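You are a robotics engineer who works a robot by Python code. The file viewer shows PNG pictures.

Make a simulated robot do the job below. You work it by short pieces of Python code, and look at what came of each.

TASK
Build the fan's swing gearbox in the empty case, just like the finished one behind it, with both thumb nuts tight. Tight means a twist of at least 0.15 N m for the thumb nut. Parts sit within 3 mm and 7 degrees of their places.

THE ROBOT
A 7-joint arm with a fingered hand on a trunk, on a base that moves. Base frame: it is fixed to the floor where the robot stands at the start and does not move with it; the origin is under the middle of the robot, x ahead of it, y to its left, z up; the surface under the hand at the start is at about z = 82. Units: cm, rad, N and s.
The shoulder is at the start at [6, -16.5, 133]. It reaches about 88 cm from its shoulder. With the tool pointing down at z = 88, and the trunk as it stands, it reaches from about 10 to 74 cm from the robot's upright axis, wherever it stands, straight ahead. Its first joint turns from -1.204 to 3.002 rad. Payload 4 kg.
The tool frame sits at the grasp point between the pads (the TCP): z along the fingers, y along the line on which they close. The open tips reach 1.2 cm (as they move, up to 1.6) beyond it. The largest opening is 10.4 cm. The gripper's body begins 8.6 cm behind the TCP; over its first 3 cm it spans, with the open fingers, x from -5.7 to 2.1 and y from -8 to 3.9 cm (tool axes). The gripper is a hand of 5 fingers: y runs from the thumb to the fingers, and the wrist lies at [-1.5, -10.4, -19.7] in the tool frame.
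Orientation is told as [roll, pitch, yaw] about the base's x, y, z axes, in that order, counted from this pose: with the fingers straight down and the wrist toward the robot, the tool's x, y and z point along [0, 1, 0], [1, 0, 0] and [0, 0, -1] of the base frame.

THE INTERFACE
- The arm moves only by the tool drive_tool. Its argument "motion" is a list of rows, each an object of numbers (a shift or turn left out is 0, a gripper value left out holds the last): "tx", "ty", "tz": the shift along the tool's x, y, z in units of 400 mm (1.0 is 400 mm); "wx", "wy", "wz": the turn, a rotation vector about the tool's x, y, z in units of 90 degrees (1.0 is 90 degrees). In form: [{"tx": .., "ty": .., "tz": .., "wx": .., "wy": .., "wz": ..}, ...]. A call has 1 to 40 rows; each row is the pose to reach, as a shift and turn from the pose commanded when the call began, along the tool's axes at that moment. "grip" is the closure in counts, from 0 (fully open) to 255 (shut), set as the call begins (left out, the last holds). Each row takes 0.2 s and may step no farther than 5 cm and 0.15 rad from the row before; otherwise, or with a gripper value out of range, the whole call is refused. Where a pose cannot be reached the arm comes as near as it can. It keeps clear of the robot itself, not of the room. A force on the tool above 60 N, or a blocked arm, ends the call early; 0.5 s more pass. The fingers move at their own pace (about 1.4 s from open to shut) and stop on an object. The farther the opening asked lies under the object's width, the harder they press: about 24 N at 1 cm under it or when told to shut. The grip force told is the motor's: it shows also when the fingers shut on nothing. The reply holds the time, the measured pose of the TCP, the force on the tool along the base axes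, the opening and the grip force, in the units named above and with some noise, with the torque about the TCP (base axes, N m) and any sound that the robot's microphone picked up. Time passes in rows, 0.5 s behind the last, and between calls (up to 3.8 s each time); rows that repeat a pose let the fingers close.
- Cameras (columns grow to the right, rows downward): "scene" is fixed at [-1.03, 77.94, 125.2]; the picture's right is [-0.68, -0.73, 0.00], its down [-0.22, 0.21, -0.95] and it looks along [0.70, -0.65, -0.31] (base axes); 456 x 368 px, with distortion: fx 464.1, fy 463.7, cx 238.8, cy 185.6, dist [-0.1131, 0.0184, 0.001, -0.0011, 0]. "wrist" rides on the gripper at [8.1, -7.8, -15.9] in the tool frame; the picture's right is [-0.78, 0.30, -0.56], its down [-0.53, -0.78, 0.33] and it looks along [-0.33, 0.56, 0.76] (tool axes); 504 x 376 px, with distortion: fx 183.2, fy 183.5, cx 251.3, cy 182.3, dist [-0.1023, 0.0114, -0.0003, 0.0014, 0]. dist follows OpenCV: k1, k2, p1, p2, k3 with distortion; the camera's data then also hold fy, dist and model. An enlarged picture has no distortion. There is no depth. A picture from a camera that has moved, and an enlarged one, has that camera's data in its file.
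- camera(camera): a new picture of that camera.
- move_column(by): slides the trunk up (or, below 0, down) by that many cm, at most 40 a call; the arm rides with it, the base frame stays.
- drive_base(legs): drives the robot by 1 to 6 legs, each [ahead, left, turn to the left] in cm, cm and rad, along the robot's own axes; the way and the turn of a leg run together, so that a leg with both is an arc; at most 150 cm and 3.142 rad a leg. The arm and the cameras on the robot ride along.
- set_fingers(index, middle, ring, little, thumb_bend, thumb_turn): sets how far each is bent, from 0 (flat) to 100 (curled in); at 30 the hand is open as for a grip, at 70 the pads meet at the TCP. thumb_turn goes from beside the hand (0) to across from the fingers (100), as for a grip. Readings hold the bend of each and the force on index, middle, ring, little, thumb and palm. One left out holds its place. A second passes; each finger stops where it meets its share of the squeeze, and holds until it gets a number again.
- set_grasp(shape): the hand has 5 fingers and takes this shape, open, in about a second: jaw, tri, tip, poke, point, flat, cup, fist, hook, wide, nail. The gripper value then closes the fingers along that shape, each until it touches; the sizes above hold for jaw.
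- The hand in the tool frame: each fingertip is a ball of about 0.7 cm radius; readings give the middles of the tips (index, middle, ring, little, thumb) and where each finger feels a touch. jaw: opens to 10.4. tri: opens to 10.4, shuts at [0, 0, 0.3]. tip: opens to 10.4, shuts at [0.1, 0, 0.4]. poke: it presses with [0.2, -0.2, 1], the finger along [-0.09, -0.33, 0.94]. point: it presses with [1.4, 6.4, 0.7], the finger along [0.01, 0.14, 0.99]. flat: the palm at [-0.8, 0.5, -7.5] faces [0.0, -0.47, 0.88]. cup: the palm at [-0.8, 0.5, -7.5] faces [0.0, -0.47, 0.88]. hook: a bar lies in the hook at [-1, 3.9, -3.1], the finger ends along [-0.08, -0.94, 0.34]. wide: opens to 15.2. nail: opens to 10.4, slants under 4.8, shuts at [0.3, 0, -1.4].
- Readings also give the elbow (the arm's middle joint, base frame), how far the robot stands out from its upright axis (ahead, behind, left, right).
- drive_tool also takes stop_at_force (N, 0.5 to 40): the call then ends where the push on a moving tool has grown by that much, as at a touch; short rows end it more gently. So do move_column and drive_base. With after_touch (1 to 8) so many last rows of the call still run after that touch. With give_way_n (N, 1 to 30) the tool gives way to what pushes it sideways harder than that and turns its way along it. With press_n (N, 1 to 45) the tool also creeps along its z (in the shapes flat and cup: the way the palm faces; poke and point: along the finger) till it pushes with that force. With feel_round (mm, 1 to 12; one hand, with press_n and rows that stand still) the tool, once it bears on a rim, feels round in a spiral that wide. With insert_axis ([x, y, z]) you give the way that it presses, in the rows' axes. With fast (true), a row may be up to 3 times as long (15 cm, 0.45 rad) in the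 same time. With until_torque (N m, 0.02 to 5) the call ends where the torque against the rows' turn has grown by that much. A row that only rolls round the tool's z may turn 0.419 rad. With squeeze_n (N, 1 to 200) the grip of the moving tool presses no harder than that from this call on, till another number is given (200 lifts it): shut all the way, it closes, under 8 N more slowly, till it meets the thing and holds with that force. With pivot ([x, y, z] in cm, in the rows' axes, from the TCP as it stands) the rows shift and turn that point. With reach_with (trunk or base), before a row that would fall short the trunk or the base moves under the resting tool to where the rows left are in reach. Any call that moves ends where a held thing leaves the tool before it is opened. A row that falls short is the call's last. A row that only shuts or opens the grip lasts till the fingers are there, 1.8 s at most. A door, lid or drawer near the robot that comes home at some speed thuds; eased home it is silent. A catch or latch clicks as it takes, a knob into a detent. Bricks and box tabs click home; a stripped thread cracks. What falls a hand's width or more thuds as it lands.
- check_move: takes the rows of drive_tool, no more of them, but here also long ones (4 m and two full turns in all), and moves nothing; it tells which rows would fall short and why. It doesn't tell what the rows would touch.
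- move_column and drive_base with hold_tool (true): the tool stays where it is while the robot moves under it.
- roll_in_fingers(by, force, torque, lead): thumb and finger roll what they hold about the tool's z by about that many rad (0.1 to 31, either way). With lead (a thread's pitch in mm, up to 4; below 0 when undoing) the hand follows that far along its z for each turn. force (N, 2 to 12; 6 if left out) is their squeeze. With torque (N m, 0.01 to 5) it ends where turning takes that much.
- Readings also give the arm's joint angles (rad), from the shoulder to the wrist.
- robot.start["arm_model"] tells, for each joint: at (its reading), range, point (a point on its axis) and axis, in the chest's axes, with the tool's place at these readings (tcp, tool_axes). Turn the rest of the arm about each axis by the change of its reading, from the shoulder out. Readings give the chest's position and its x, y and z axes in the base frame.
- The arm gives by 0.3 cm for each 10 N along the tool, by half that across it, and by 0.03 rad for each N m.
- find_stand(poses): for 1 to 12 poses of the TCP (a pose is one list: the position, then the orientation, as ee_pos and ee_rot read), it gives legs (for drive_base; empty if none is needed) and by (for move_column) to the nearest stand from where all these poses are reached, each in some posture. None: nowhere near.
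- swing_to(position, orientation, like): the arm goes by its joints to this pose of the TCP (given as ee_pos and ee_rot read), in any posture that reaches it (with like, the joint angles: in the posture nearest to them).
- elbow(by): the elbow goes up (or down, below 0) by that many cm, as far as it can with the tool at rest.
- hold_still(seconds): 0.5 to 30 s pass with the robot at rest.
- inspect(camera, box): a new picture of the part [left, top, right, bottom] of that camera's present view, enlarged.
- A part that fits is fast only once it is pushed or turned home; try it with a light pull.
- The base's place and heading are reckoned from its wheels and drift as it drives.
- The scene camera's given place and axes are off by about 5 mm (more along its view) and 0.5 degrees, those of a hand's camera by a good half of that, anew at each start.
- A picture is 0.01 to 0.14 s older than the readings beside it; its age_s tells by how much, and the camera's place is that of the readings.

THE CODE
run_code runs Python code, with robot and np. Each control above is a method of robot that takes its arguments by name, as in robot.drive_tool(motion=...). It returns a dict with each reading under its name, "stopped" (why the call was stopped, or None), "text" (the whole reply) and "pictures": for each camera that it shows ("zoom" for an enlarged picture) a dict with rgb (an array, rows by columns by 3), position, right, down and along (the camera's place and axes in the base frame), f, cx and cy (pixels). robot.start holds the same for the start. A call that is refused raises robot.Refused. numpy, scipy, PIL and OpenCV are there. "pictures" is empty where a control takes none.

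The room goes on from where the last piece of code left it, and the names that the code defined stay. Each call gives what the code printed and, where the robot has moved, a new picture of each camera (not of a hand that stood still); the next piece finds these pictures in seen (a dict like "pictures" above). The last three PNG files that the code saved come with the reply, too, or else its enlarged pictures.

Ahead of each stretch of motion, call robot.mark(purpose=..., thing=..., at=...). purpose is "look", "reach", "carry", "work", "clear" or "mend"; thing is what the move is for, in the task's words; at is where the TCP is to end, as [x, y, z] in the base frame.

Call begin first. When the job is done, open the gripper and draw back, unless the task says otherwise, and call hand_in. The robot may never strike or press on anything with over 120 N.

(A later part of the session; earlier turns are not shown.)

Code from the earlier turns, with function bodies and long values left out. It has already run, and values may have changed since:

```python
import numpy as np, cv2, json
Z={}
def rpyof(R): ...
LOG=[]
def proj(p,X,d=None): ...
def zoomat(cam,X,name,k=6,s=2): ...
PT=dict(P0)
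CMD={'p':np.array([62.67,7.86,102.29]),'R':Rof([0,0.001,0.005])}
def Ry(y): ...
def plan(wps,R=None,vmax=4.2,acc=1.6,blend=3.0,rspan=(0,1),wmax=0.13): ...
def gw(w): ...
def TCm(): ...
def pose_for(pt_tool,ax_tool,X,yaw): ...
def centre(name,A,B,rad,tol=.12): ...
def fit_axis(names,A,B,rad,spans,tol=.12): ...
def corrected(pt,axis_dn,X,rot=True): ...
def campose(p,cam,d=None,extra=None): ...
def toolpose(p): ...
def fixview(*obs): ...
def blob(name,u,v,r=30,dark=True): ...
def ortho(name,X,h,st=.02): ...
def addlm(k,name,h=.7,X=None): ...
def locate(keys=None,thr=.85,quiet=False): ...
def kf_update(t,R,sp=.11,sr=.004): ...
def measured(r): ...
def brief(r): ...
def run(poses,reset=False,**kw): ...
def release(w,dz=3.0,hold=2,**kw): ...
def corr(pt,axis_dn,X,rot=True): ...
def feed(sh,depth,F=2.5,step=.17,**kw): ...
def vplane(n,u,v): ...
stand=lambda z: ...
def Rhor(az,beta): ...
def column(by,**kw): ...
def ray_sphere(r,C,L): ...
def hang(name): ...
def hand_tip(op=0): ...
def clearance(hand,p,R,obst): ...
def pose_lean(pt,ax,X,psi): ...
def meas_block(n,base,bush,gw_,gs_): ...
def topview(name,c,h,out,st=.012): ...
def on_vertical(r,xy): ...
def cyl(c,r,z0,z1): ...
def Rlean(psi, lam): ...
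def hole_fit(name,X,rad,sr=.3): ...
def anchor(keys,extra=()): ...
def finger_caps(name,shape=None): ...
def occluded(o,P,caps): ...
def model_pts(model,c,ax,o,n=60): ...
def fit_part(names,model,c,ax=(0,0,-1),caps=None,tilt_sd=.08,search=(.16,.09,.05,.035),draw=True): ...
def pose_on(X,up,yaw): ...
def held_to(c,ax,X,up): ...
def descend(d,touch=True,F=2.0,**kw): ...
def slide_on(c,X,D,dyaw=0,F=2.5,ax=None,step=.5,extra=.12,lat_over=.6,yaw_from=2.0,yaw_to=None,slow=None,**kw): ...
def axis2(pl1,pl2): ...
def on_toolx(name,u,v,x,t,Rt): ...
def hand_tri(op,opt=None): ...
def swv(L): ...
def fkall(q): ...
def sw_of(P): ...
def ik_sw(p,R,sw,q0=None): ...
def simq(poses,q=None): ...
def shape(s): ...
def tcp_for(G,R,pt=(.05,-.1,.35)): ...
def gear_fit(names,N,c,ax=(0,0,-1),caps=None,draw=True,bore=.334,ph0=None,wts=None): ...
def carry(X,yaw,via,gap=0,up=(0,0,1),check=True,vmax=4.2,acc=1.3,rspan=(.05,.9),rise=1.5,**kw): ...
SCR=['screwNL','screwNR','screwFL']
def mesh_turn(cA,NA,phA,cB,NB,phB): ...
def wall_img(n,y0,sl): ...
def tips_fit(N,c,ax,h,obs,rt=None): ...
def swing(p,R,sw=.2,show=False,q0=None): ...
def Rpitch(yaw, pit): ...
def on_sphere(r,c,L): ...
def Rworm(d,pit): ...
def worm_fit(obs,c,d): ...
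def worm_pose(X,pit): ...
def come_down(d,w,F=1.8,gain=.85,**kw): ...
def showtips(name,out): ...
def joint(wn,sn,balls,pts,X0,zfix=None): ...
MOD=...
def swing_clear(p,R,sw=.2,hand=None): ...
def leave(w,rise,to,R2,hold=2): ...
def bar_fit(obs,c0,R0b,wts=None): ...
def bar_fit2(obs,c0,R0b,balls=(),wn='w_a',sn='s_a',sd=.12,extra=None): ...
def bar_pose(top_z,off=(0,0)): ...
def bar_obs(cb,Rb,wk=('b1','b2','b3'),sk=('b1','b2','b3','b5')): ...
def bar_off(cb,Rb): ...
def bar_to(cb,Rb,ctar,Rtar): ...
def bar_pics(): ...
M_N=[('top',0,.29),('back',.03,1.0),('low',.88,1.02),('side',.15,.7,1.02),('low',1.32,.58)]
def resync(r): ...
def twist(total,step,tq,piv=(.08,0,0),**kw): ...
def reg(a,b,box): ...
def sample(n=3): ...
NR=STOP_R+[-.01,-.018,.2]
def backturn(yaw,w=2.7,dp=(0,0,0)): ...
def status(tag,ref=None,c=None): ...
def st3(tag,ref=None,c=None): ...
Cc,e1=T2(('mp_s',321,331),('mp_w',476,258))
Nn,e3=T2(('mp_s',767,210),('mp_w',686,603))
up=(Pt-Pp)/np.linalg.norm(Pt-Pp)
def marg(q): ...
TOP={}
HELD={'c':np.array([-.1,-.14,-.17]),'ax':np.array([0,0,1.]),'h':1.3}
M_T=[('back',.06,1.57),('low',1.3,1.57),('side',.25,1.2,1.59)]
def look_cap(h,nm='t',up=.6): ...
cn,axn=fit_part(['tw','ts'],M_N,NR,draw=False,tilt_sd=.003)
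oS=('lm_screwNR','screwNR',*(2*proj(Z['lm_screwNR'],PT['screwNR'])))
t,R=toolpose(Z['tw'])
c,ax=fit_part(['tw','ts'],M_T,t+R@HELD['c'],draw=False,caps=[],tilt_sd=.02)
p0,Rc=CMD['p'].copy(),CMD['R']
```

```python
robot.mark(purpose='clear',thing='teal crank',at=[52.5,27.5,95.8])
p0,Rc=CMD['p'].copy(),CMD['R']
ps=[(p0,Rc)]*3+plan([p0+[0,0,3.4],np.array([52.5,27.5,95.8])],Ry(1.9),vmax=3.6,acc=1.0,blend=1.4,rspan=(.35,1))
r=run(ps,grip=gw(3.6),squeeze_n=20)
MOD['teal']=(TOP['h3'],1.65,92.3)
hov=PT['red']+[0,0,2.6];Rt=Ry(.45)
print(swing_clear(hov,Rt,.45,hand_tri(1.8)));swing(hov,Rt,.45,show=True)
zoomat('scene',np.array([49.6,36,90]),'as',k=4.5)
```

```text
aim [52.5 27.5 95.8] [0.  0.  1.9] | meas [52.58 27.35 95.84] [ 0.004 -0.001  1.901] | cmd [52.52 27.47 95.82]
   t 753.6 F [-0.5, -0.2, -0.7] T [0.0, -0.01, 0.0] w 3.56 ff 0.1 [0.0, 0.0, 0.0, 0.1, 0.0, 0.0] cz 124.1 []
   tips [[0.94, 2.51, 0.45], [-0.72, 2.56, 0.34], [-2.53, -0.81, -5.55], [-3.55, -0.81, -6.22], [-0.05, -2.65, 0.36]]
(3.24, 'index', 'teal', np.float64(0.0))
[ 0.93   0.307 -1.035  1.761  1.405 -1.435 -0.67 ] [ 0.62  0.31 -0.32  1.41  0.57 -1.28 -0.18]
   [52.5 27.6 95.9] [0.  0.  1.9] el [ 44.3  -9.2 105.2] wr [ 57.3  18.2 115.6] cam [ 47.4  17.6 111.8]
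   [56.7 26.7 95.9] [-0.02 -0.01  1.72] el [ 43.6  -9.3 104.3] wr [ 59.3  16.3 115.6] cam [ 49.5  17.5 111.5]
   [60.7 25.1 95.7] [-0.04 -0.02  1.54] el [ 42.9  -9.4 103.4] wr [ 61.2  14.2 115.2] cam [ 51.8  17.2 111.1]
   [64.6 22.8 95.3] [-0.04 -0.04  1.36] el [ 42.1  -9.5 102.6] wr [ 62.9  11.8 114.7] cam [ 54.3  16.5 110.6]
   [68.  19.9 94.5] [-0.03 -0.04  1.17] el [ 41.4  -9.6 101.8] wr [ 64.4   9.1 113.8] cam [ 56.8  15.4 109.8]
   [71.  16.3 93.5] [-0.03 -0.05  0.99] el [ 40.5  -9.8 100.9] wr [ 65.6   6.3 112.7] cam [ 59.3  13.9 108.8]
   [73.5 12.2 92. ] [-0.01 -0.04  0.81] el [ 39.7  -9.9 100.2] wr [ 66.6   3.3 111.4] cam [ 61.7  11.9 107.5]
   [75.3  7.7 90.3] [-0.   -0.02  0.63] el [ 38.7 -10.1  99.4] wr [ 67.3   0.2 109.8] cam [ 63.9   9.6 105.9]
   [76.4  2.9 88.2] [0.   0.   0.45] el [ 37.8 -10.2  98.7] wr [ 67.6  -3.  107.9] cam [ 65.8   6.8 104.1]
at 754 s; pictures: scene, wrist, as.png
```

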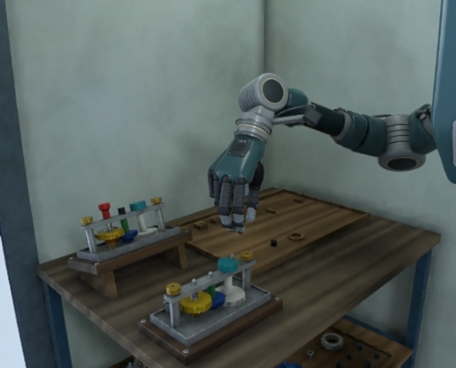

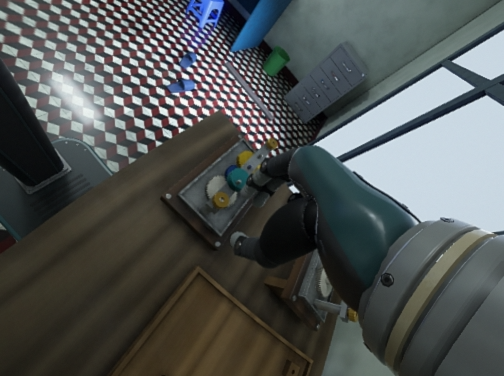

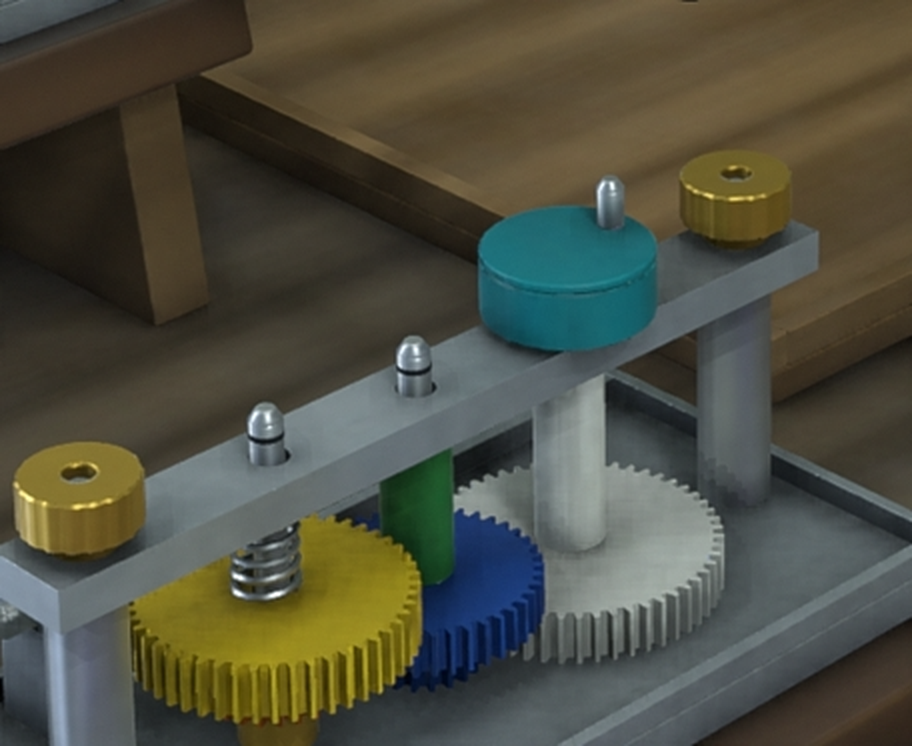

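```python
robot.mark(purpose='reach',thing='red knob',at=[76.38,2.92,85.4])
r=swing(hov,Rt,.45)
zoomat('wrist',PT['red']+[0,0,.6],'rw',k=5);zoomat('scene',PT['red']+[0,0,.3],'rs',k=8)
```

```text
swing meas [76.47  2.96 88.12] [0.005 0.    0.449] elbow [37.83, -9.85, 98.66] None
   t 755.5 F [0.4, 0.1, 0.2] T [-0.02, 0.03, 0.01] w 3.56 ff 0.1 [0.0, 0.0, 0.0, 0.1, 0.0, 0.1] cz 124.19 []
   tips [[0.94, 2.51, 0.45], [-0.72, 2.56, 0.34], [-2.53, -0.81, -5.55], [-3.55, -0.81, -6.22], [-0.05, -2.65, 0.36]]
at 755 s; pictures: scene, wrist, rw.png, rs.png
```

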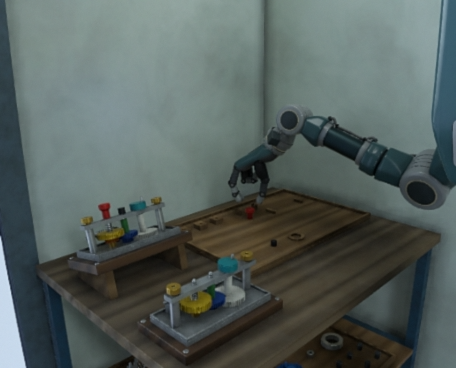

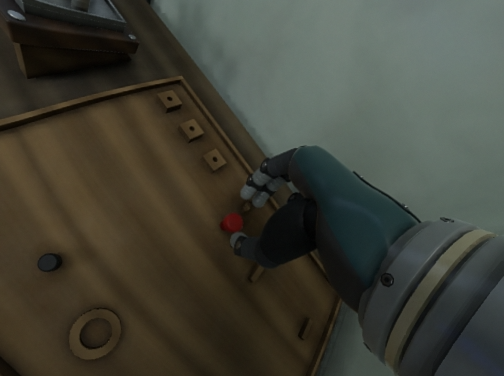

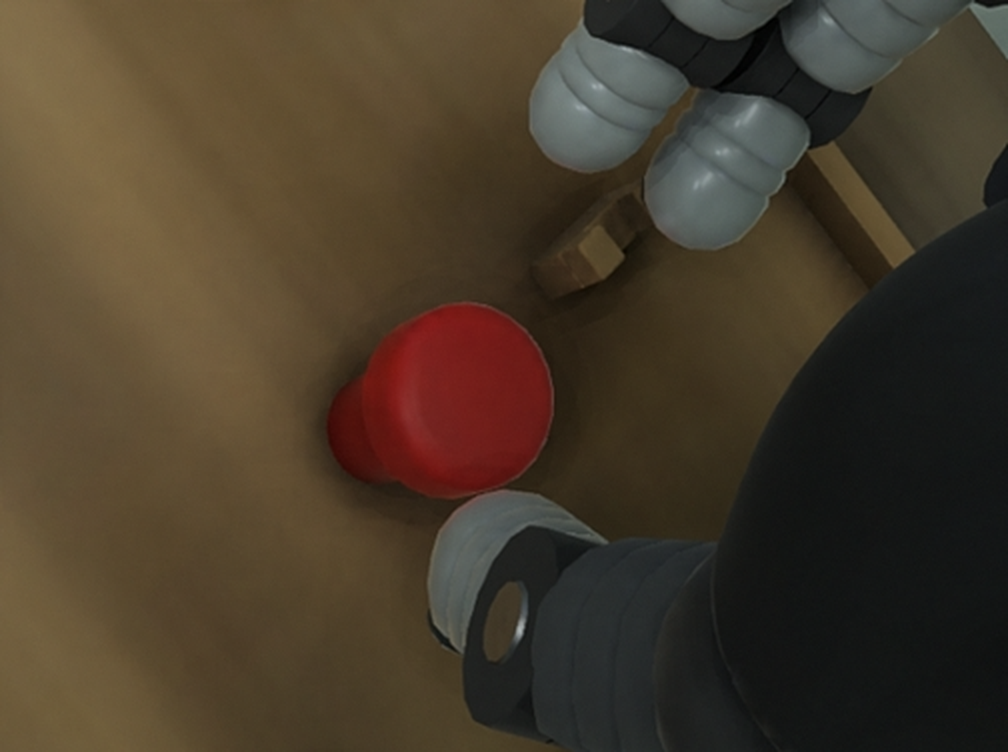

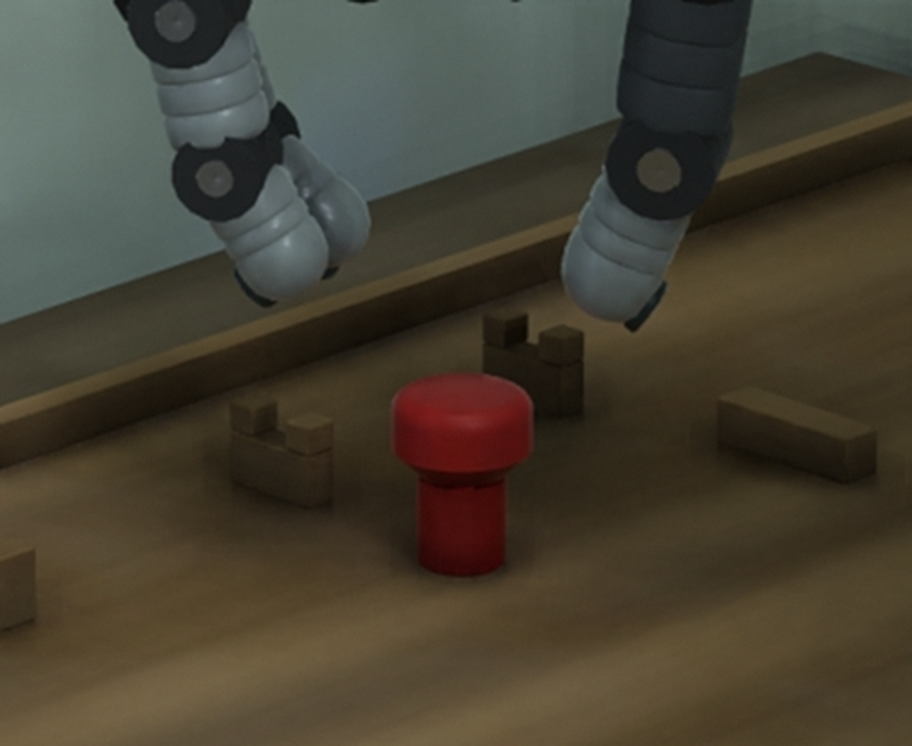

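```python
t,R,X,P,Bt=joint('rw','rs',[(0,(585,116),(284,258)),(4,(500,562),(613,271))],[(85.59,(478,394),(463,394))],PT['red'])
M_R=[('back',.13,1.02),('low',.9,1.1),('side',.3,.85,1.1),('side',1.9,2.6,.69),('low',2.73,.67)]
c,ax=fit_part(['rw','rs'],M_R,X,draw=True,tilt_sd=.01)
print('in tool',(R.T@(c-t)).round(2))
```

```text
tool [76.47  3.01 88.26] part [76.35  2.88 85.6 ] balls [[0.88, 2.4, 0.43], [0.08, -2.53, 0.33]] part in tool [-0.06 -0.16  0.38] contact z 87.89 rms 0.71
  fit [76.396  2.842 85.614] axis [-0.01   0.015 -1.   ] tilt deg 1.1 n [121, 133] inl 0.93
in tool [-0.13 -0.14  2.65]
at 755 s; pictures: rw.png, rs.png
```

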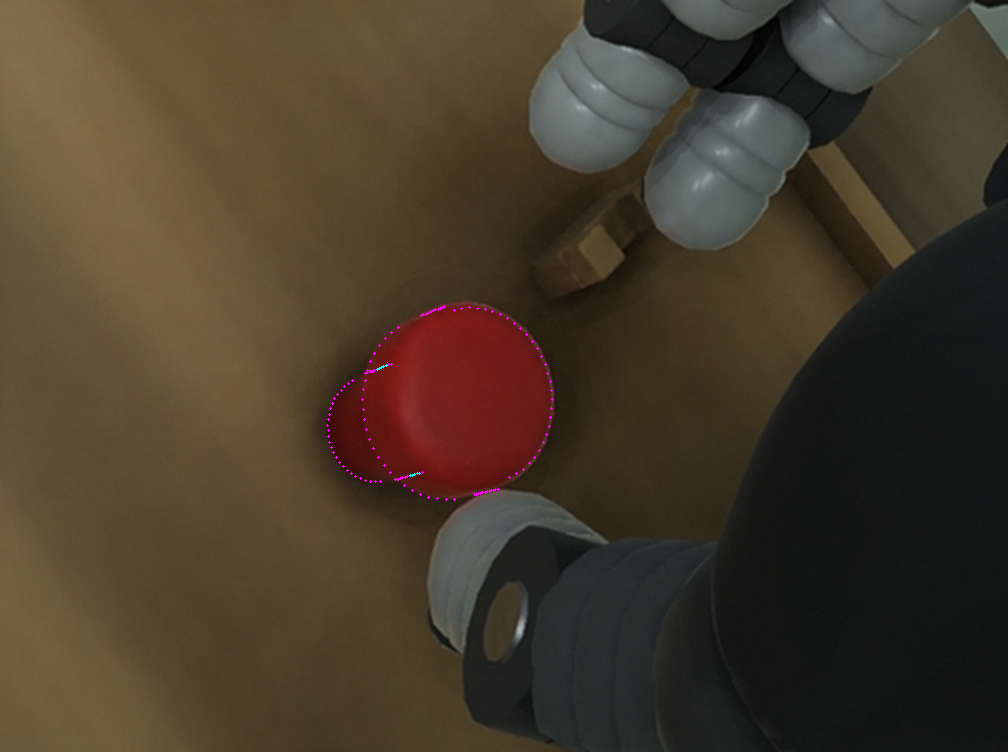

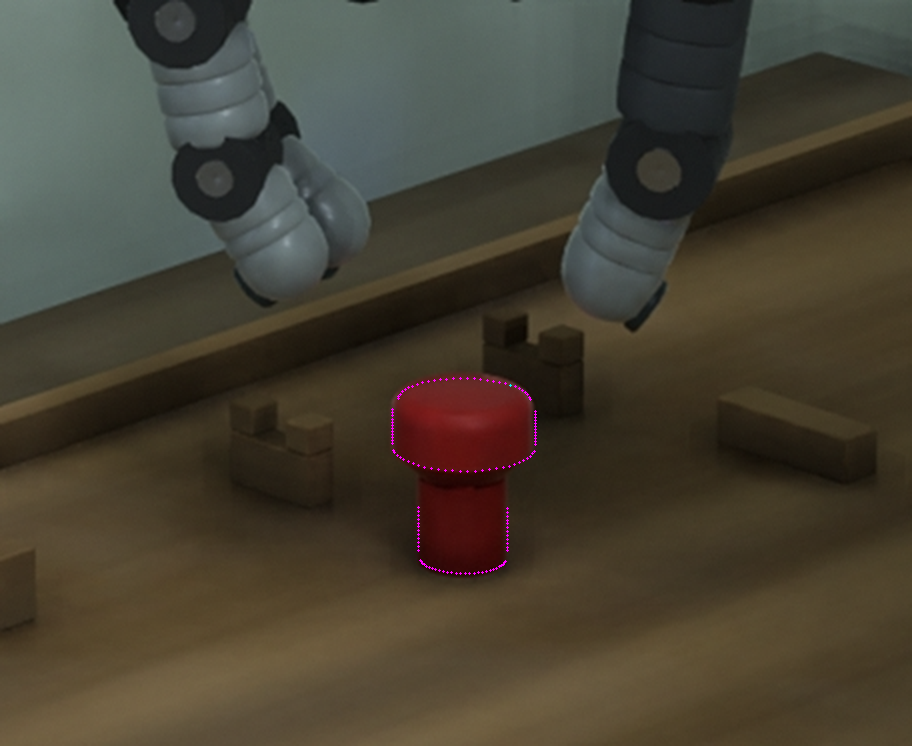

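```python
d=R@np.array([-.1,-.1,0]);d[2]=-2.78
r=come_down(d,2.9,gain=.9)
zoomat('wrist',PT['red']+[0,0,-.4],'rw',k=5);zoomat('scene',PT['red']+[0,0,-.5],'rs',k=8)
```

```text
aim [76.33  2.8  85.41] [0.   0.   0.45] | meas [76.32  2.92 85.38] [0.004 0.    0.452] | cmd [76.33  2.84 85.4 ]
   t 757.6 F [0.1, 0.7, 0.2] T [0.02, 0.01, 0.01] w 2.83 ff 0.2 [0.1, 0.0, 0.0, 0.0, 0.0, 0.1] cz 124.19 []
   tips [[0.77, 2.09, 0.4], [-0.89, 2.13, 0.44], [-2.5, -0.81, -5.49], [-3.55, -0.81, -6.22], [-0.01, -2.19, 0.36]]
at 758 s; pictures: scene, wrist, rw.png, rs.png
```

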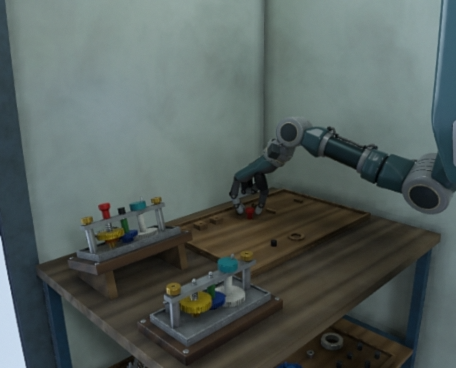

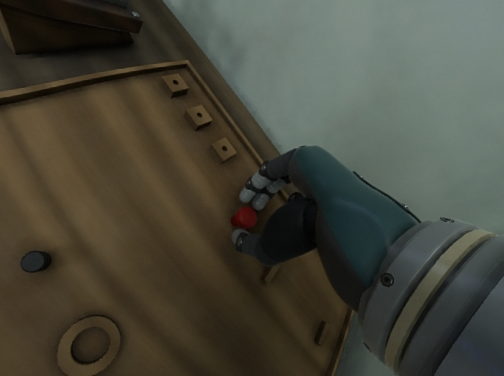

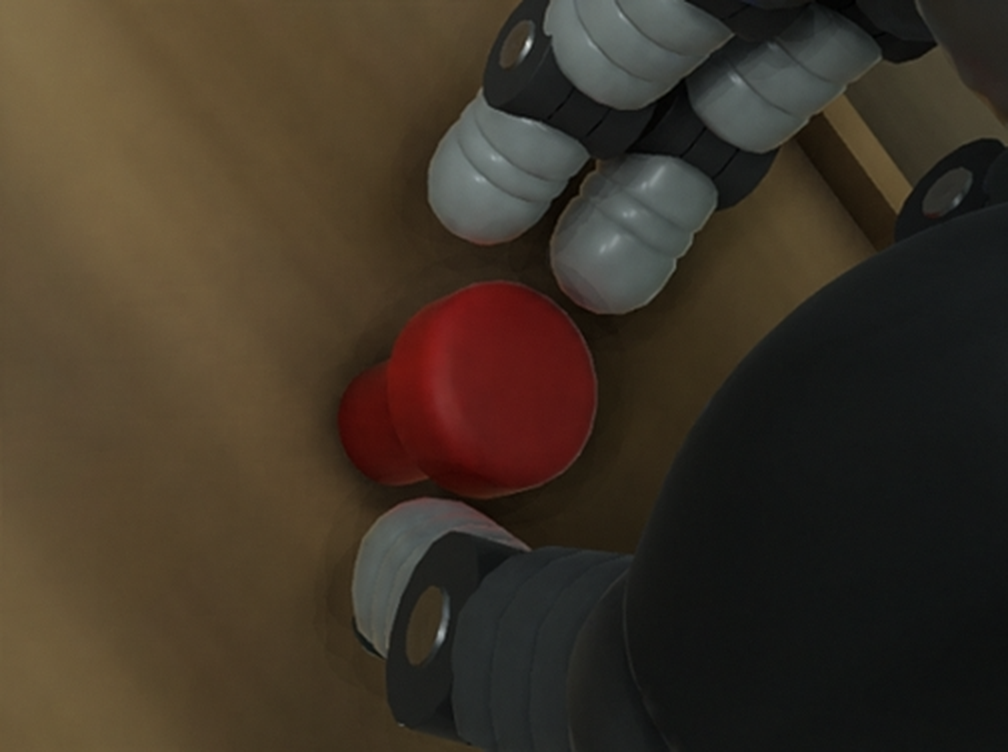

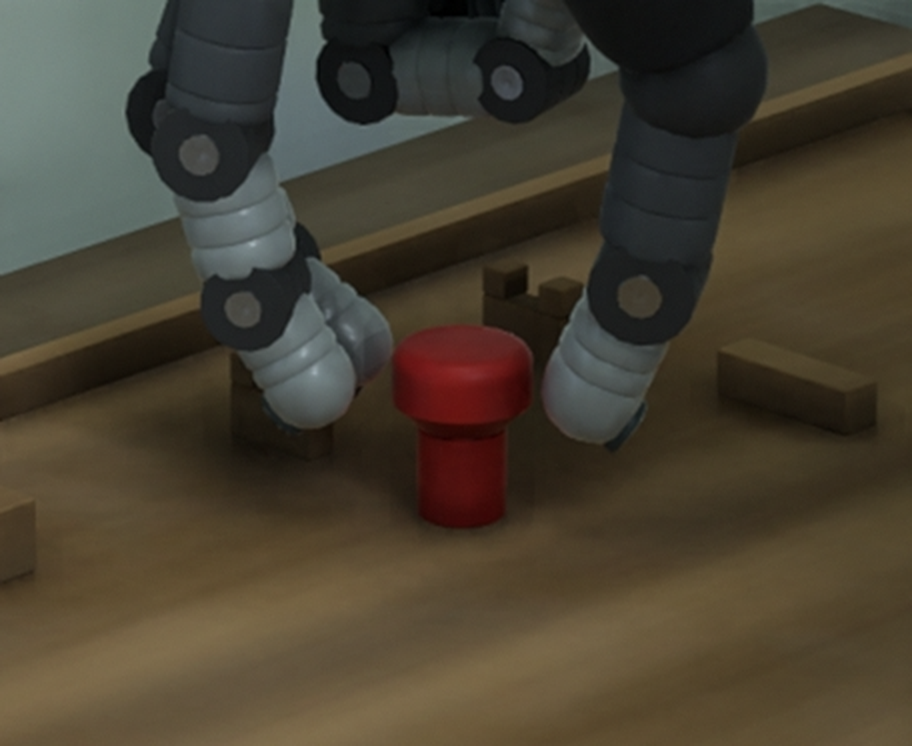

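```python
t,R,X,P,Bt=joint('rw','rs',[(0,(484,188),(312,385)),(4,(425,570),(592,392))],[(85.59,(518,381),(463,345))],PT['red'])
M_R=[('back',.12,1.03),('low',.9,1.08),('side',.3,.85,1.08),('side',1.9,2.6,.68),('low',2.73,.66)]
c,ax=fit_part(['rw','rs'],M_R,X,draw=False,tilt_sd=.003)
print('in tool',(R.T@(c-t)).round(2))
```

```text
tool [76.44  2.96 85.43] part [76.35  2.9  85.61] balls [[0.86, 1.98, 0.41], [0.03, -2.15, 0.33]] part in tool [-0.02 -0.1   0.37] contact z 85.06 rms 0.77
  fit [76.369  2.893 85.626] axis [-0.001  0.    -1.   ] tilt deg 0.0 n [126, 134] inl 0.9
in tool [-0.03 -0.09 -0.2 ]
at 758 s; pictures: none, as the robot has not moved
```

```python
r=run([(CMD['p'].copy(),CMD['R'])]*2,grip=255,squeeze_n=6.5)
f=r['finger forces']
if f[4]>2.5 and r['gripper_width']>1:
    robot.mark(purpose='carry',thing='red knob',at=[49.46,40.37,92.6])
    r=run([(CMD['p']+[0,0,z],CMD['R']) for z in (.2,.7,1.5,2.3,2.7)])
    zoomat('wrist',PT['red']+[0,0,2.2],'rw',k=5);zoomat('scene',PT['red']+[0,0,2.0],'rs',k=8)
```

```text
aim [76.33  2.84 85.4 ] [0.001 0.    0.451] | meas [76.35  2.88 85.38] [0.004 0.    0.451] | cmd [76.33  2.84 85.4 ]
   t 759.0 F [-1.5, -0.1, 1.7] T [-0.03, 0.06, -0.04] w 1.41 ff 4.8 [3.1, 1.6, 0.0, 0.0, 4.8, 0.0] cz 124.19 ['mean force: [-0.16, -0.01, 0.04]', 'touch: [[0.62, 0.81, 0.45], [-0.6, 0.96, 0.33], -, -, [-0.12, -0.96, 0.43]]']
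   tips [[0.94, 1.28, 0.4], [-0.8, 1.32, 0.41], [-2.49, -0.68, -5.83], [-3.6, -0.79, -6.33], [-0.07, -1.64, 0.24]]
aim [76.33  2.84 88.1 ] [0.001 0.    0.451] | meas [76.45  2.74 88.14] [ 0.004 -0.     0.452] | cmd [76.36  2.82 88.11]
   t 760.4 F [0.9, 1.1, 0.0] T [0.01, 0.01, -0.03] w 1.25 ff 6.6 [4.1, 2.6, 0.0, 0.1, 6.3, 0.0] cz 124.19 ['touch: [[0.58, 0.8, 0.52], [-0.51, 0.9, 0.54], -, -, [-0.05, -1.08, 0.43]]']
   tips [[0.95, 1.15, 0.55], [-0.86, 1.32, 0.4], [-2.45, -0.55, -6.5], [-3.64, -0.57, -7.01], [-0.02, -1.59, 0.36]]
at 760 s; pictures: scene, wrist, rw.png, rs.png
```

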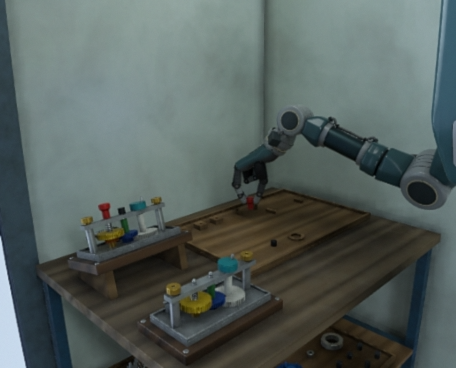

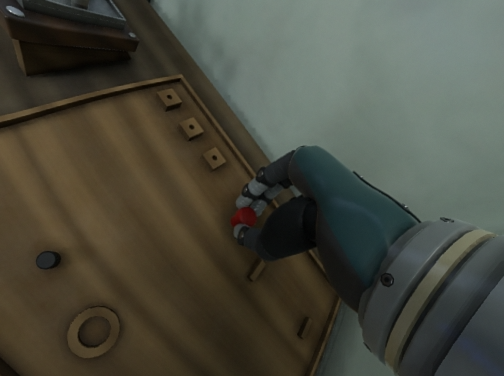

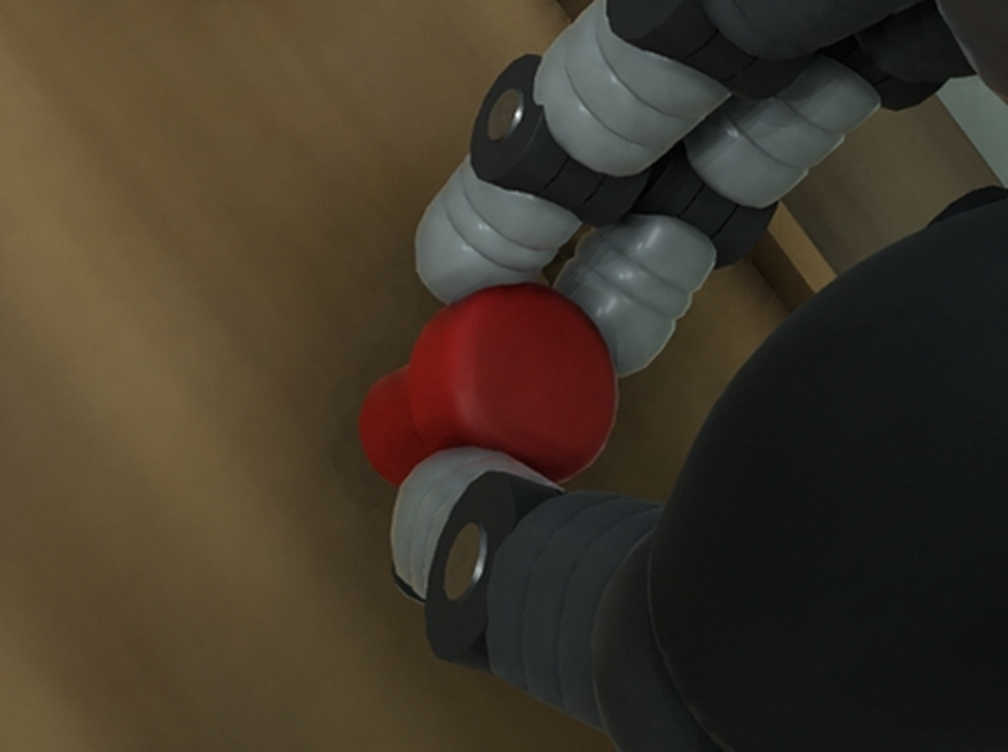

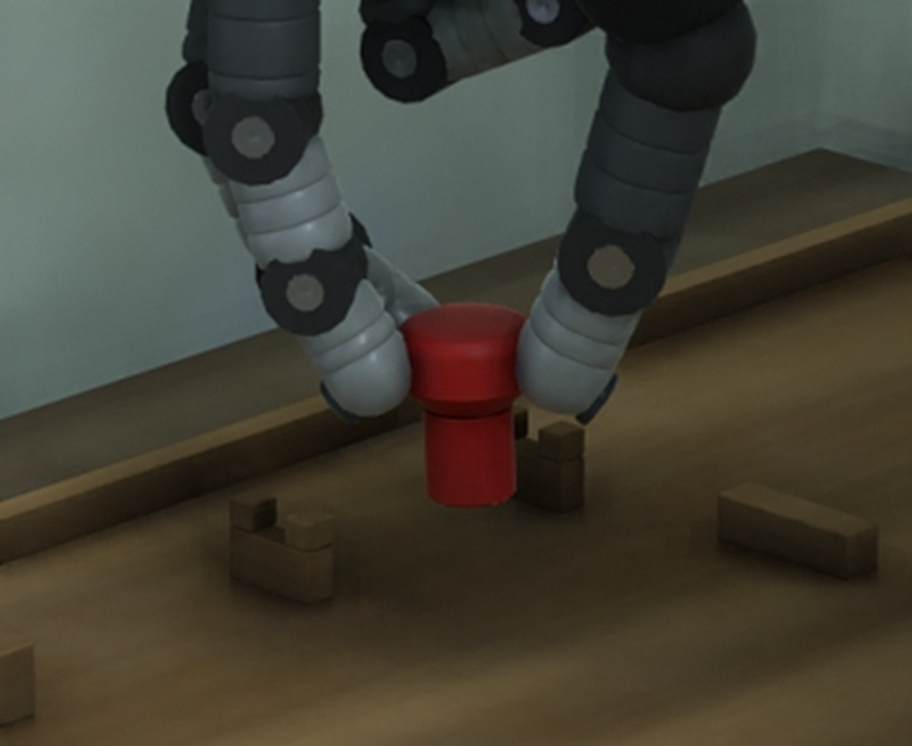

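```python
t,R,X,P,Bt=joint('rw','rs',[(0,(471,254),(369,373)),(4,(463,519),(567,364))],[(88.33,(540,384),(465,322))],PT['red'])
c,ax=fit_part(['rw','rs'],M_R,X,draw=True)
print('in tool',(R.T@(c-t)).round(2),(R.T@ax).round(3))
HELD={'c':R.T@(c-t),'ax':R.T@ax,'h':2.76}
via=[np.array([69,12,92.5]),np.array([52.5,34,97.0])]
p,Rf=pose_on(TOP['h1']+[0,0,.6],(0,0,1),.62)
ps=plan(via+[p+[0,0,1.5],p],Rf,vmax=4.2,acc=1.3,blend=[5,5,1.35],rspan=(0.1,.9))
print(len(ps),p,rpyof(Rf))
for (p_,R_),q in list(zip(ps,simq(ps)))[::2]: print(p_.round(1),rpyof(R_)[2].round(2),q.round(2),fkall(q)[0][3].round(1),round(marg(q),2),clearance(hand_tri(.8),p_,R_,MOD)[:3])
```

```text
tool [76.43  2.88 88.18] part [76.38  2.78 88.31] balls [[0.92, 1.09, 0.48], [0.03, -1.61, 0.33]] part in tool [-0.07 -0.09  0.4 ] contact z 87.77 rms 0.97
  fit [76.445  2.828 88.305] axis [-0.047 -0.031 -0.998] tilt deg 3.2 n [73, 92] inl 0.97
in tool [-0.05 -0.01 -0.13] [-0.011 -0.056  0.998]
15 [49.445 40.424 94.151] [ 0.011 -0.056  0.62 ]
[76.   3.3 88.3] 0.45 [ 0.62  0.31 -0.33  1.41  0.57 -1.28 -0.16] [ 37.6 -10.4  98.7] 0.71 (9, None)
[73.   7.  90.1] 0.45 [ 0.58  0.28 -0.36  1.57  0.51 -1.37 -0.05] [36.6 -9.5 97.6] 0.64 (9, None)
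[68.1 13.2 92.6] 0.49 [ 0.53  0.22 -0.43  1.78  0.43 -1.49  0.07] [35.5 -7.4 96.3] 0.52 (9, None)
[63.2 19.7 94.1] 0.53 [ 0.5   0.13 -0.54  1.91  0.33 -1.57  0.17] [34.6 -4.3 95.2] 0.43 (8.85, 'index', 'case')
[58.4 26.2 95.4] 0.56 [ 0.48  0.03 -0.68  1.99  0.21 -1.65  0.27] [33.9 -0.5 94.6] 0.36 (6.96, 'thumb', 'nutRb')
[53.5 32.8 96.6] 0.6 [ 0.46 -0.1  -0.83  2.    0.09 -1.71  0.35] [33.2  4.  94.6] 0.3 (3.36, 'thumb', 'teal')
[50.1 39.1 95.9] 0.62 [ 0.45 -0.21 -0.97  1.91 -0.02 -1.68  0.43] [32.1  7.9 94.9] 0.19 (3.89, 'thumb', 'teal')
[49.4 40.4 94.2] 0.62 [ 0.42 -0.22 -1.01  1.87 -0.05 -1.63  0.46] [31.3  8.1 94.6] 0.19 (2.44, 'thumb', 'h1')
at 760 s; pictures: rw.png, rs.png
```

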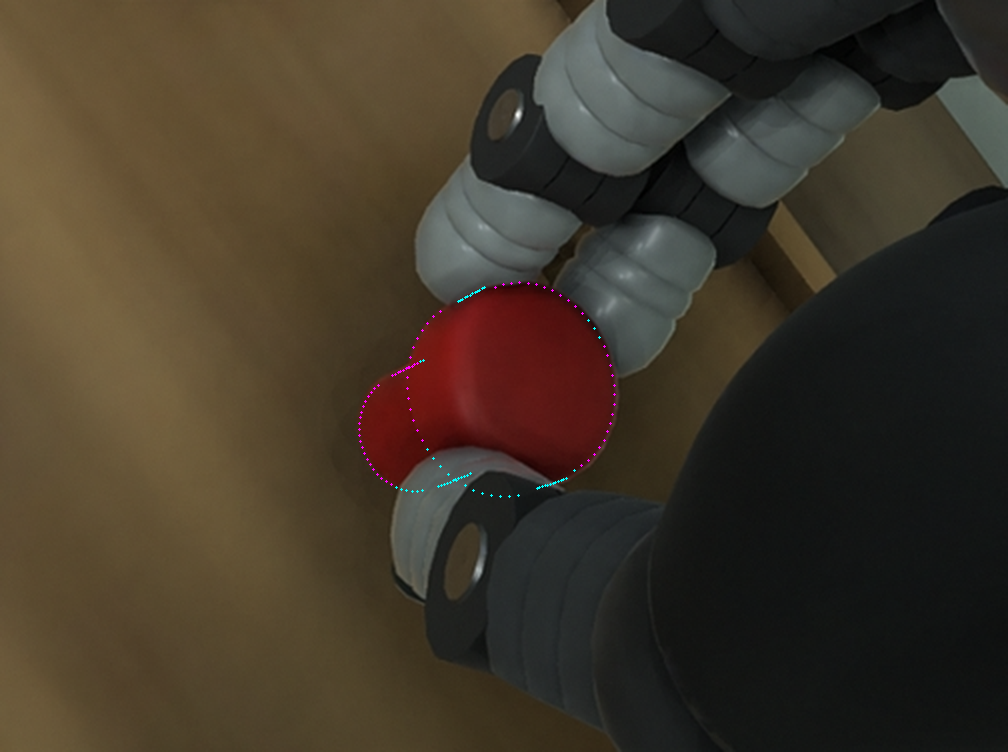

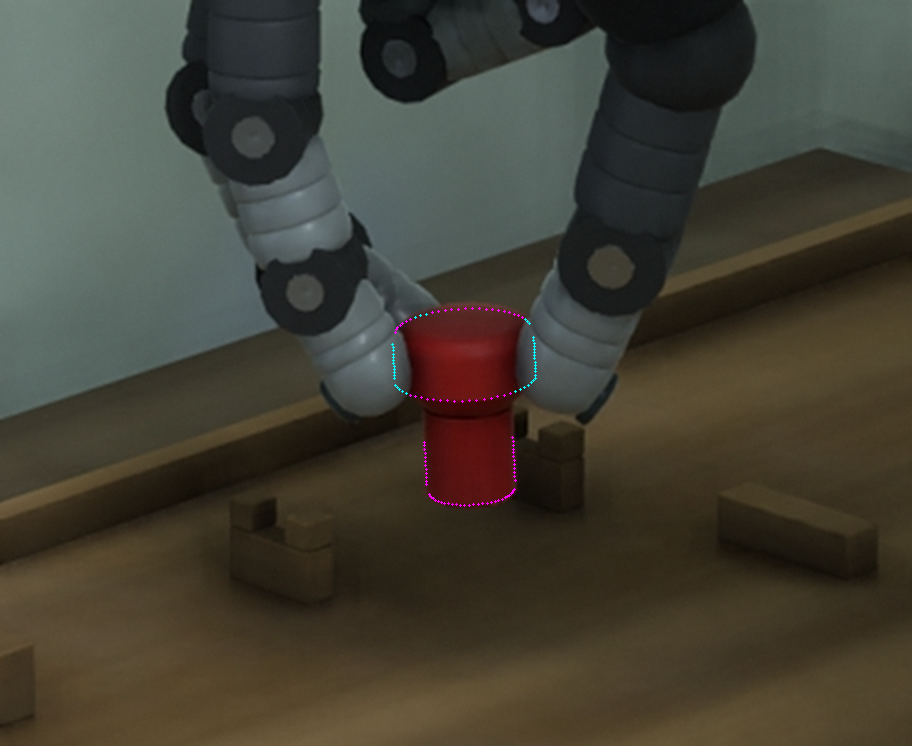

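```python
r=run(ps)
t,R=locate(SCR,thr=.8,quiet=True)
zoomat('wrist',TOP['h1']+[0,0,1.6],'rw',k=5);zoomat('scene',TOP['h1']+[0,0,1.3],'rs',k=7)
c,ax=fit_part(['rw','rs'],M_R,t+R@HELD['c'],ax=R@HELD['ax'],draw=True)
print('in tool',(R.T@(c-t)).round(2),(R.T@ax).round(3),'bottom off',(c+ax*2.76-TOP['h1']).round(2))
```

```text
aim [49.45 40.42 94.15] [ 0.011 -0.056  0.62 ] | meas [49.48 40.62 94.11] [ 0.013 -0.056  0.62 ] | cmd [49.47 40.51 94.14]
   t 763.8 F [0.5, 0.6, -0.7] T [0.0, 0.03, -0.03] w 1.25 ff 6.9 [4.1, 2.5, 0.0, 0.1, 6.0, 0.1] cz 124.17 ['touch: [[0.61, 0.85, 0.62], [-0.48, 0.86, 0.47], -, -, [0.0, -1.01, 0.39]]']
   tips [[0.95, 1.15, 0.55], [-0.86, 1.32, 0.4], [-2.45, -0.55, -6.5], [-3.64, -0.57, -7.01], [-0.02, -1.59, 0.36]]
  used ['screwNL', 'screwNR', 'screwFL'] view 305 [-0.0273, -0.0219, 0.0564, -0.0012, 0.0002, -0.0001] res [0.3, 0.1, 0.1, 0.4, -0.3, -0.5]
  tool [49.391 40.56  94.159] [ 0.013 -0.056  0.621]
  fit [49.39  40.529 94.353] axis [ 0.012  0.023 -1.   ] tilt deg 1.5 n [78, 95] inl 0.95
in tool [-0.02 -0.01 -0.2 ] [-0.002 -0.033  0.999] bottom off [-0.04  0.22  0.68]
at 764 s; pictures: scene, wrist, rw.png, rs.png
```

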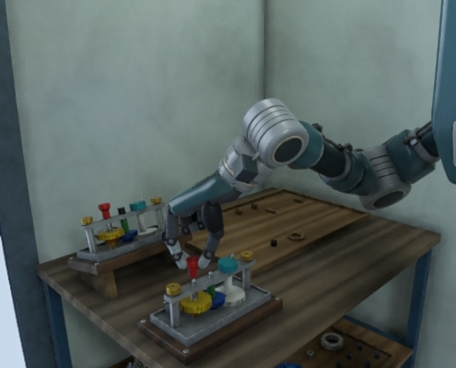

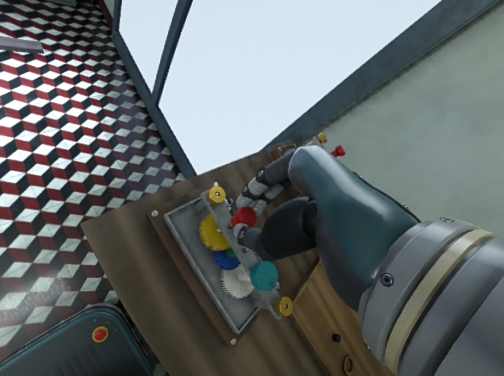

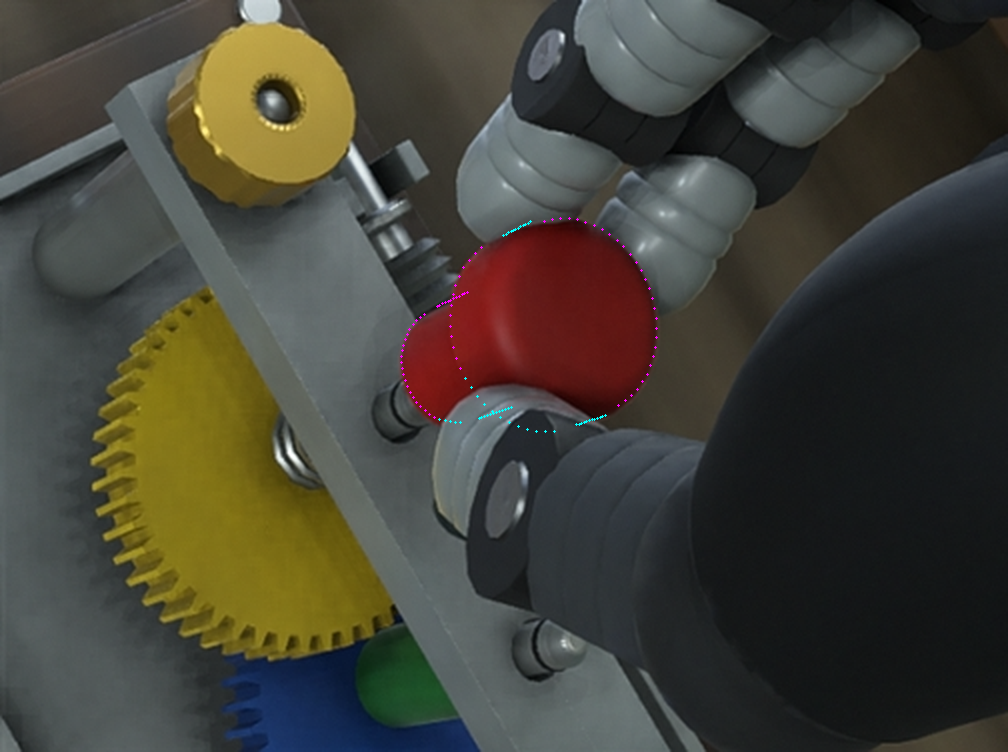

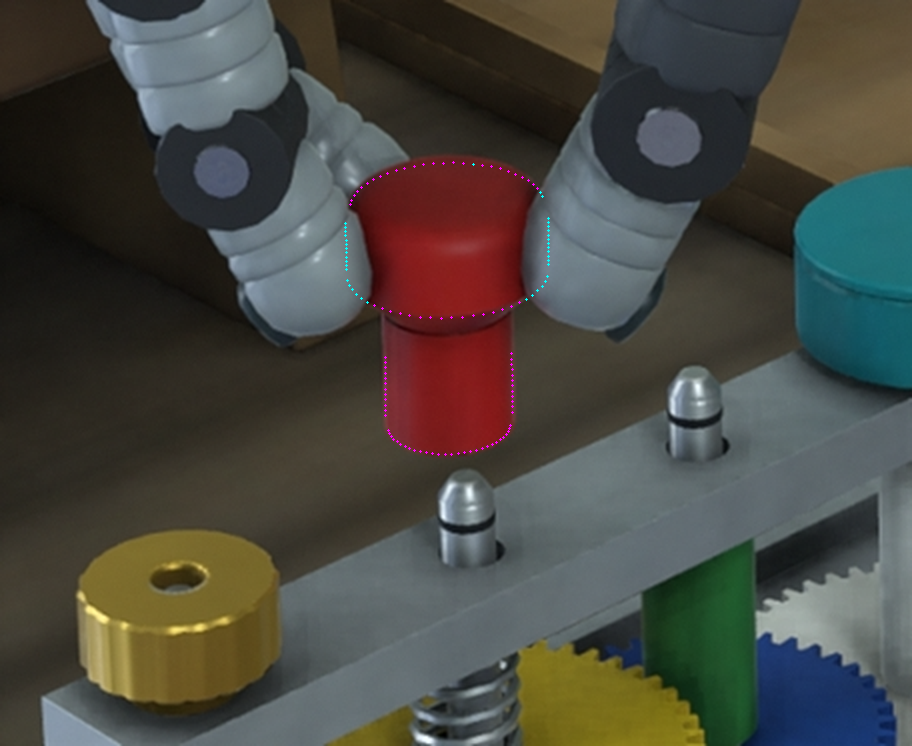

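```python
p0,Rc=CMD['p'].copy(),CMD['R'];lat=np.array([.02,-.19,0])
r=run([(p0+lat*f-[0,0,z],Rc) for f,z in ((.4,.1),(.85,.28),(1,.42))],stop_at_force=2.5)
t,R=locate(SCR,thr=.8,quiet=True)
zoomat('wrist',TOP['h1']+[0,0,1.3],'rw',k=5);zoomat('scene',TOP['h1']+[0,0,1.0],'rs',k=7)
c,ax=fit_part(['rw','rs'],M_R,t+R@HELD['c'],ax=R@HELD['ax'],draw=True)
print('in tool',(R.T@(c-t)).round(2),(R.T@ax).round(3),'bottom off',(c+ax*2.76-TOP['h1']).round(2))
```

```text
aim [49.49 40.32 93.72] [ 0.011 -0.056  0.619] | meas [49.33 40.32 93.75] [ 0.013 -0.057  0.62 ] | cmd [49.49 40.32 93.72]
   t 764.9 F [-0.4, 0.1, -0.1] T [0.0, -0.01, 0.0] w 1.24 ff 6.4 [3.7, 2.9, 0.0, 0.0, 6.0, 0.0] cz 124.17 ['touch: [[0.53, 0.76, 0.5], [-0.5, 0.94, 0.41], -, -, [-0.03, -1.07, 0.37]]']
   tips [[0.91, 1.21, 0.43], [-0.86, 1.36, 0.39], [-2.45, -0.55, -6.5], [-3.64, -0.57, -7.01], [-0.02, -1.59, 0.36]]
  used ['screwNL', 'screwNR', 'screwFL'] view 306 [0.0237, -0.0534, -0.0756, -0.0014, 0.0003, 0.0003] res [-0.1, 0.1, 0.0, -0.3, 0.1, 0.4]
  tool [49.368 40.296 93.76 ] [ 0.013 -0.056  0.621]
  fit [49.385 40.234 93.865] axis [ 0.023  0.02  -1.   ] tilt deg 1.8 n [73, 94] inl 0.96
in tool [-0.06 -0.02 -0.11] [-0.01  -0.026  1.   ] bottom off [-0.01 -0.08  0.19]
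at 765 s; pictures: scene, wrist, rw.png, rs.png
```

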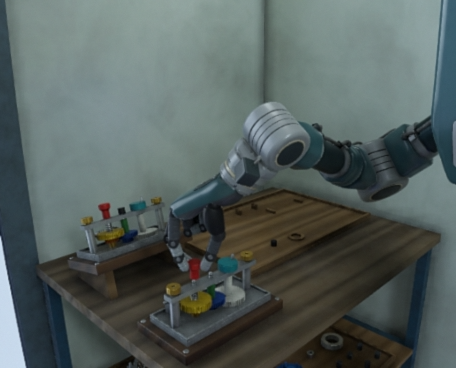

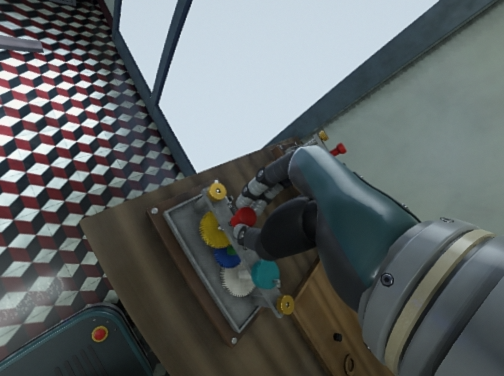

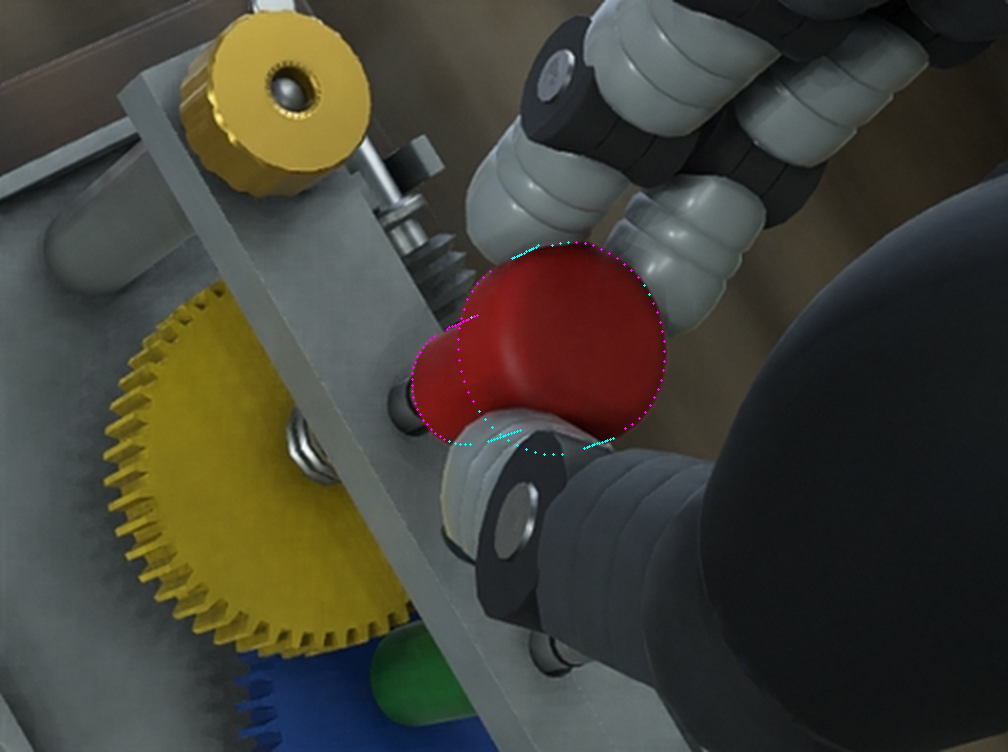

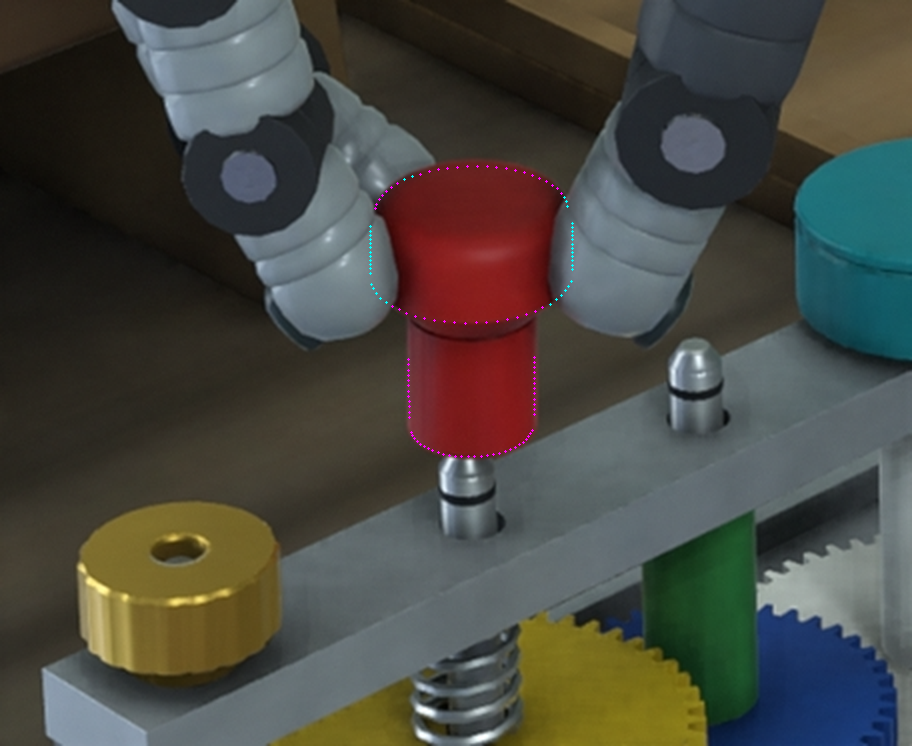

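```python
robot.mark(purpose='work',thing='red knob',at=[49.4,40.35,92.65])
p0,Rc=CMD['p'].copy(),CMD['R'];lat=np.array([.02,.05,0])
zs=[.1,.22,.36,.52,.68,.82,.94,1.03,1.1,1.16,1.22,1.28,1.34]
r=run([(p0+lat*min(1,z/.25)-[0,0,z],Rc) for z in zs],stop_at_force=3.5)
zoomat('wrist',TOP['h1']+[0,0,.6],'rw',k=5);zoomat('scene',TOP['h1']+[0,0,.4],'rs',k=7)
```

```text
aim [49.51 40.37 92.38] [ 0.011 -0.056  0.619] | meas [49.47 40.4  92.74] [ 0.013 -0.057  0.619] | cmd [49.51 40.37 92.65]
   t 767.9 F [-0.7, -0.5, 2.8] T [-0.01, 0.03, -0.01] w 1.24 ff 6.5 [3.9, 3.0, 0.0, 0.0, 6.6, 0.0] cz 124.17 ['touch: [[0.53, 0.85, 0.55], [-0.44, 0.93, 0.4], -, -, [-0.04, -1.12, 0.35]]', 'heard: snap', "stopped in row 13: the force on the tool changed by as much as was asked; the commanded pose now lies on the row's line, as far along as the tool got"]
   tips [[0.91, 1.21, 0.43], [-0.86, 1.36, 0.39], [-2.49, -0.36, -6.54], [-3.64, -0.57, -7.01], [-0.02, -1.59, 0.36]]
at 768 s; pictures: scene, wrist, rw.png, rs.png
```

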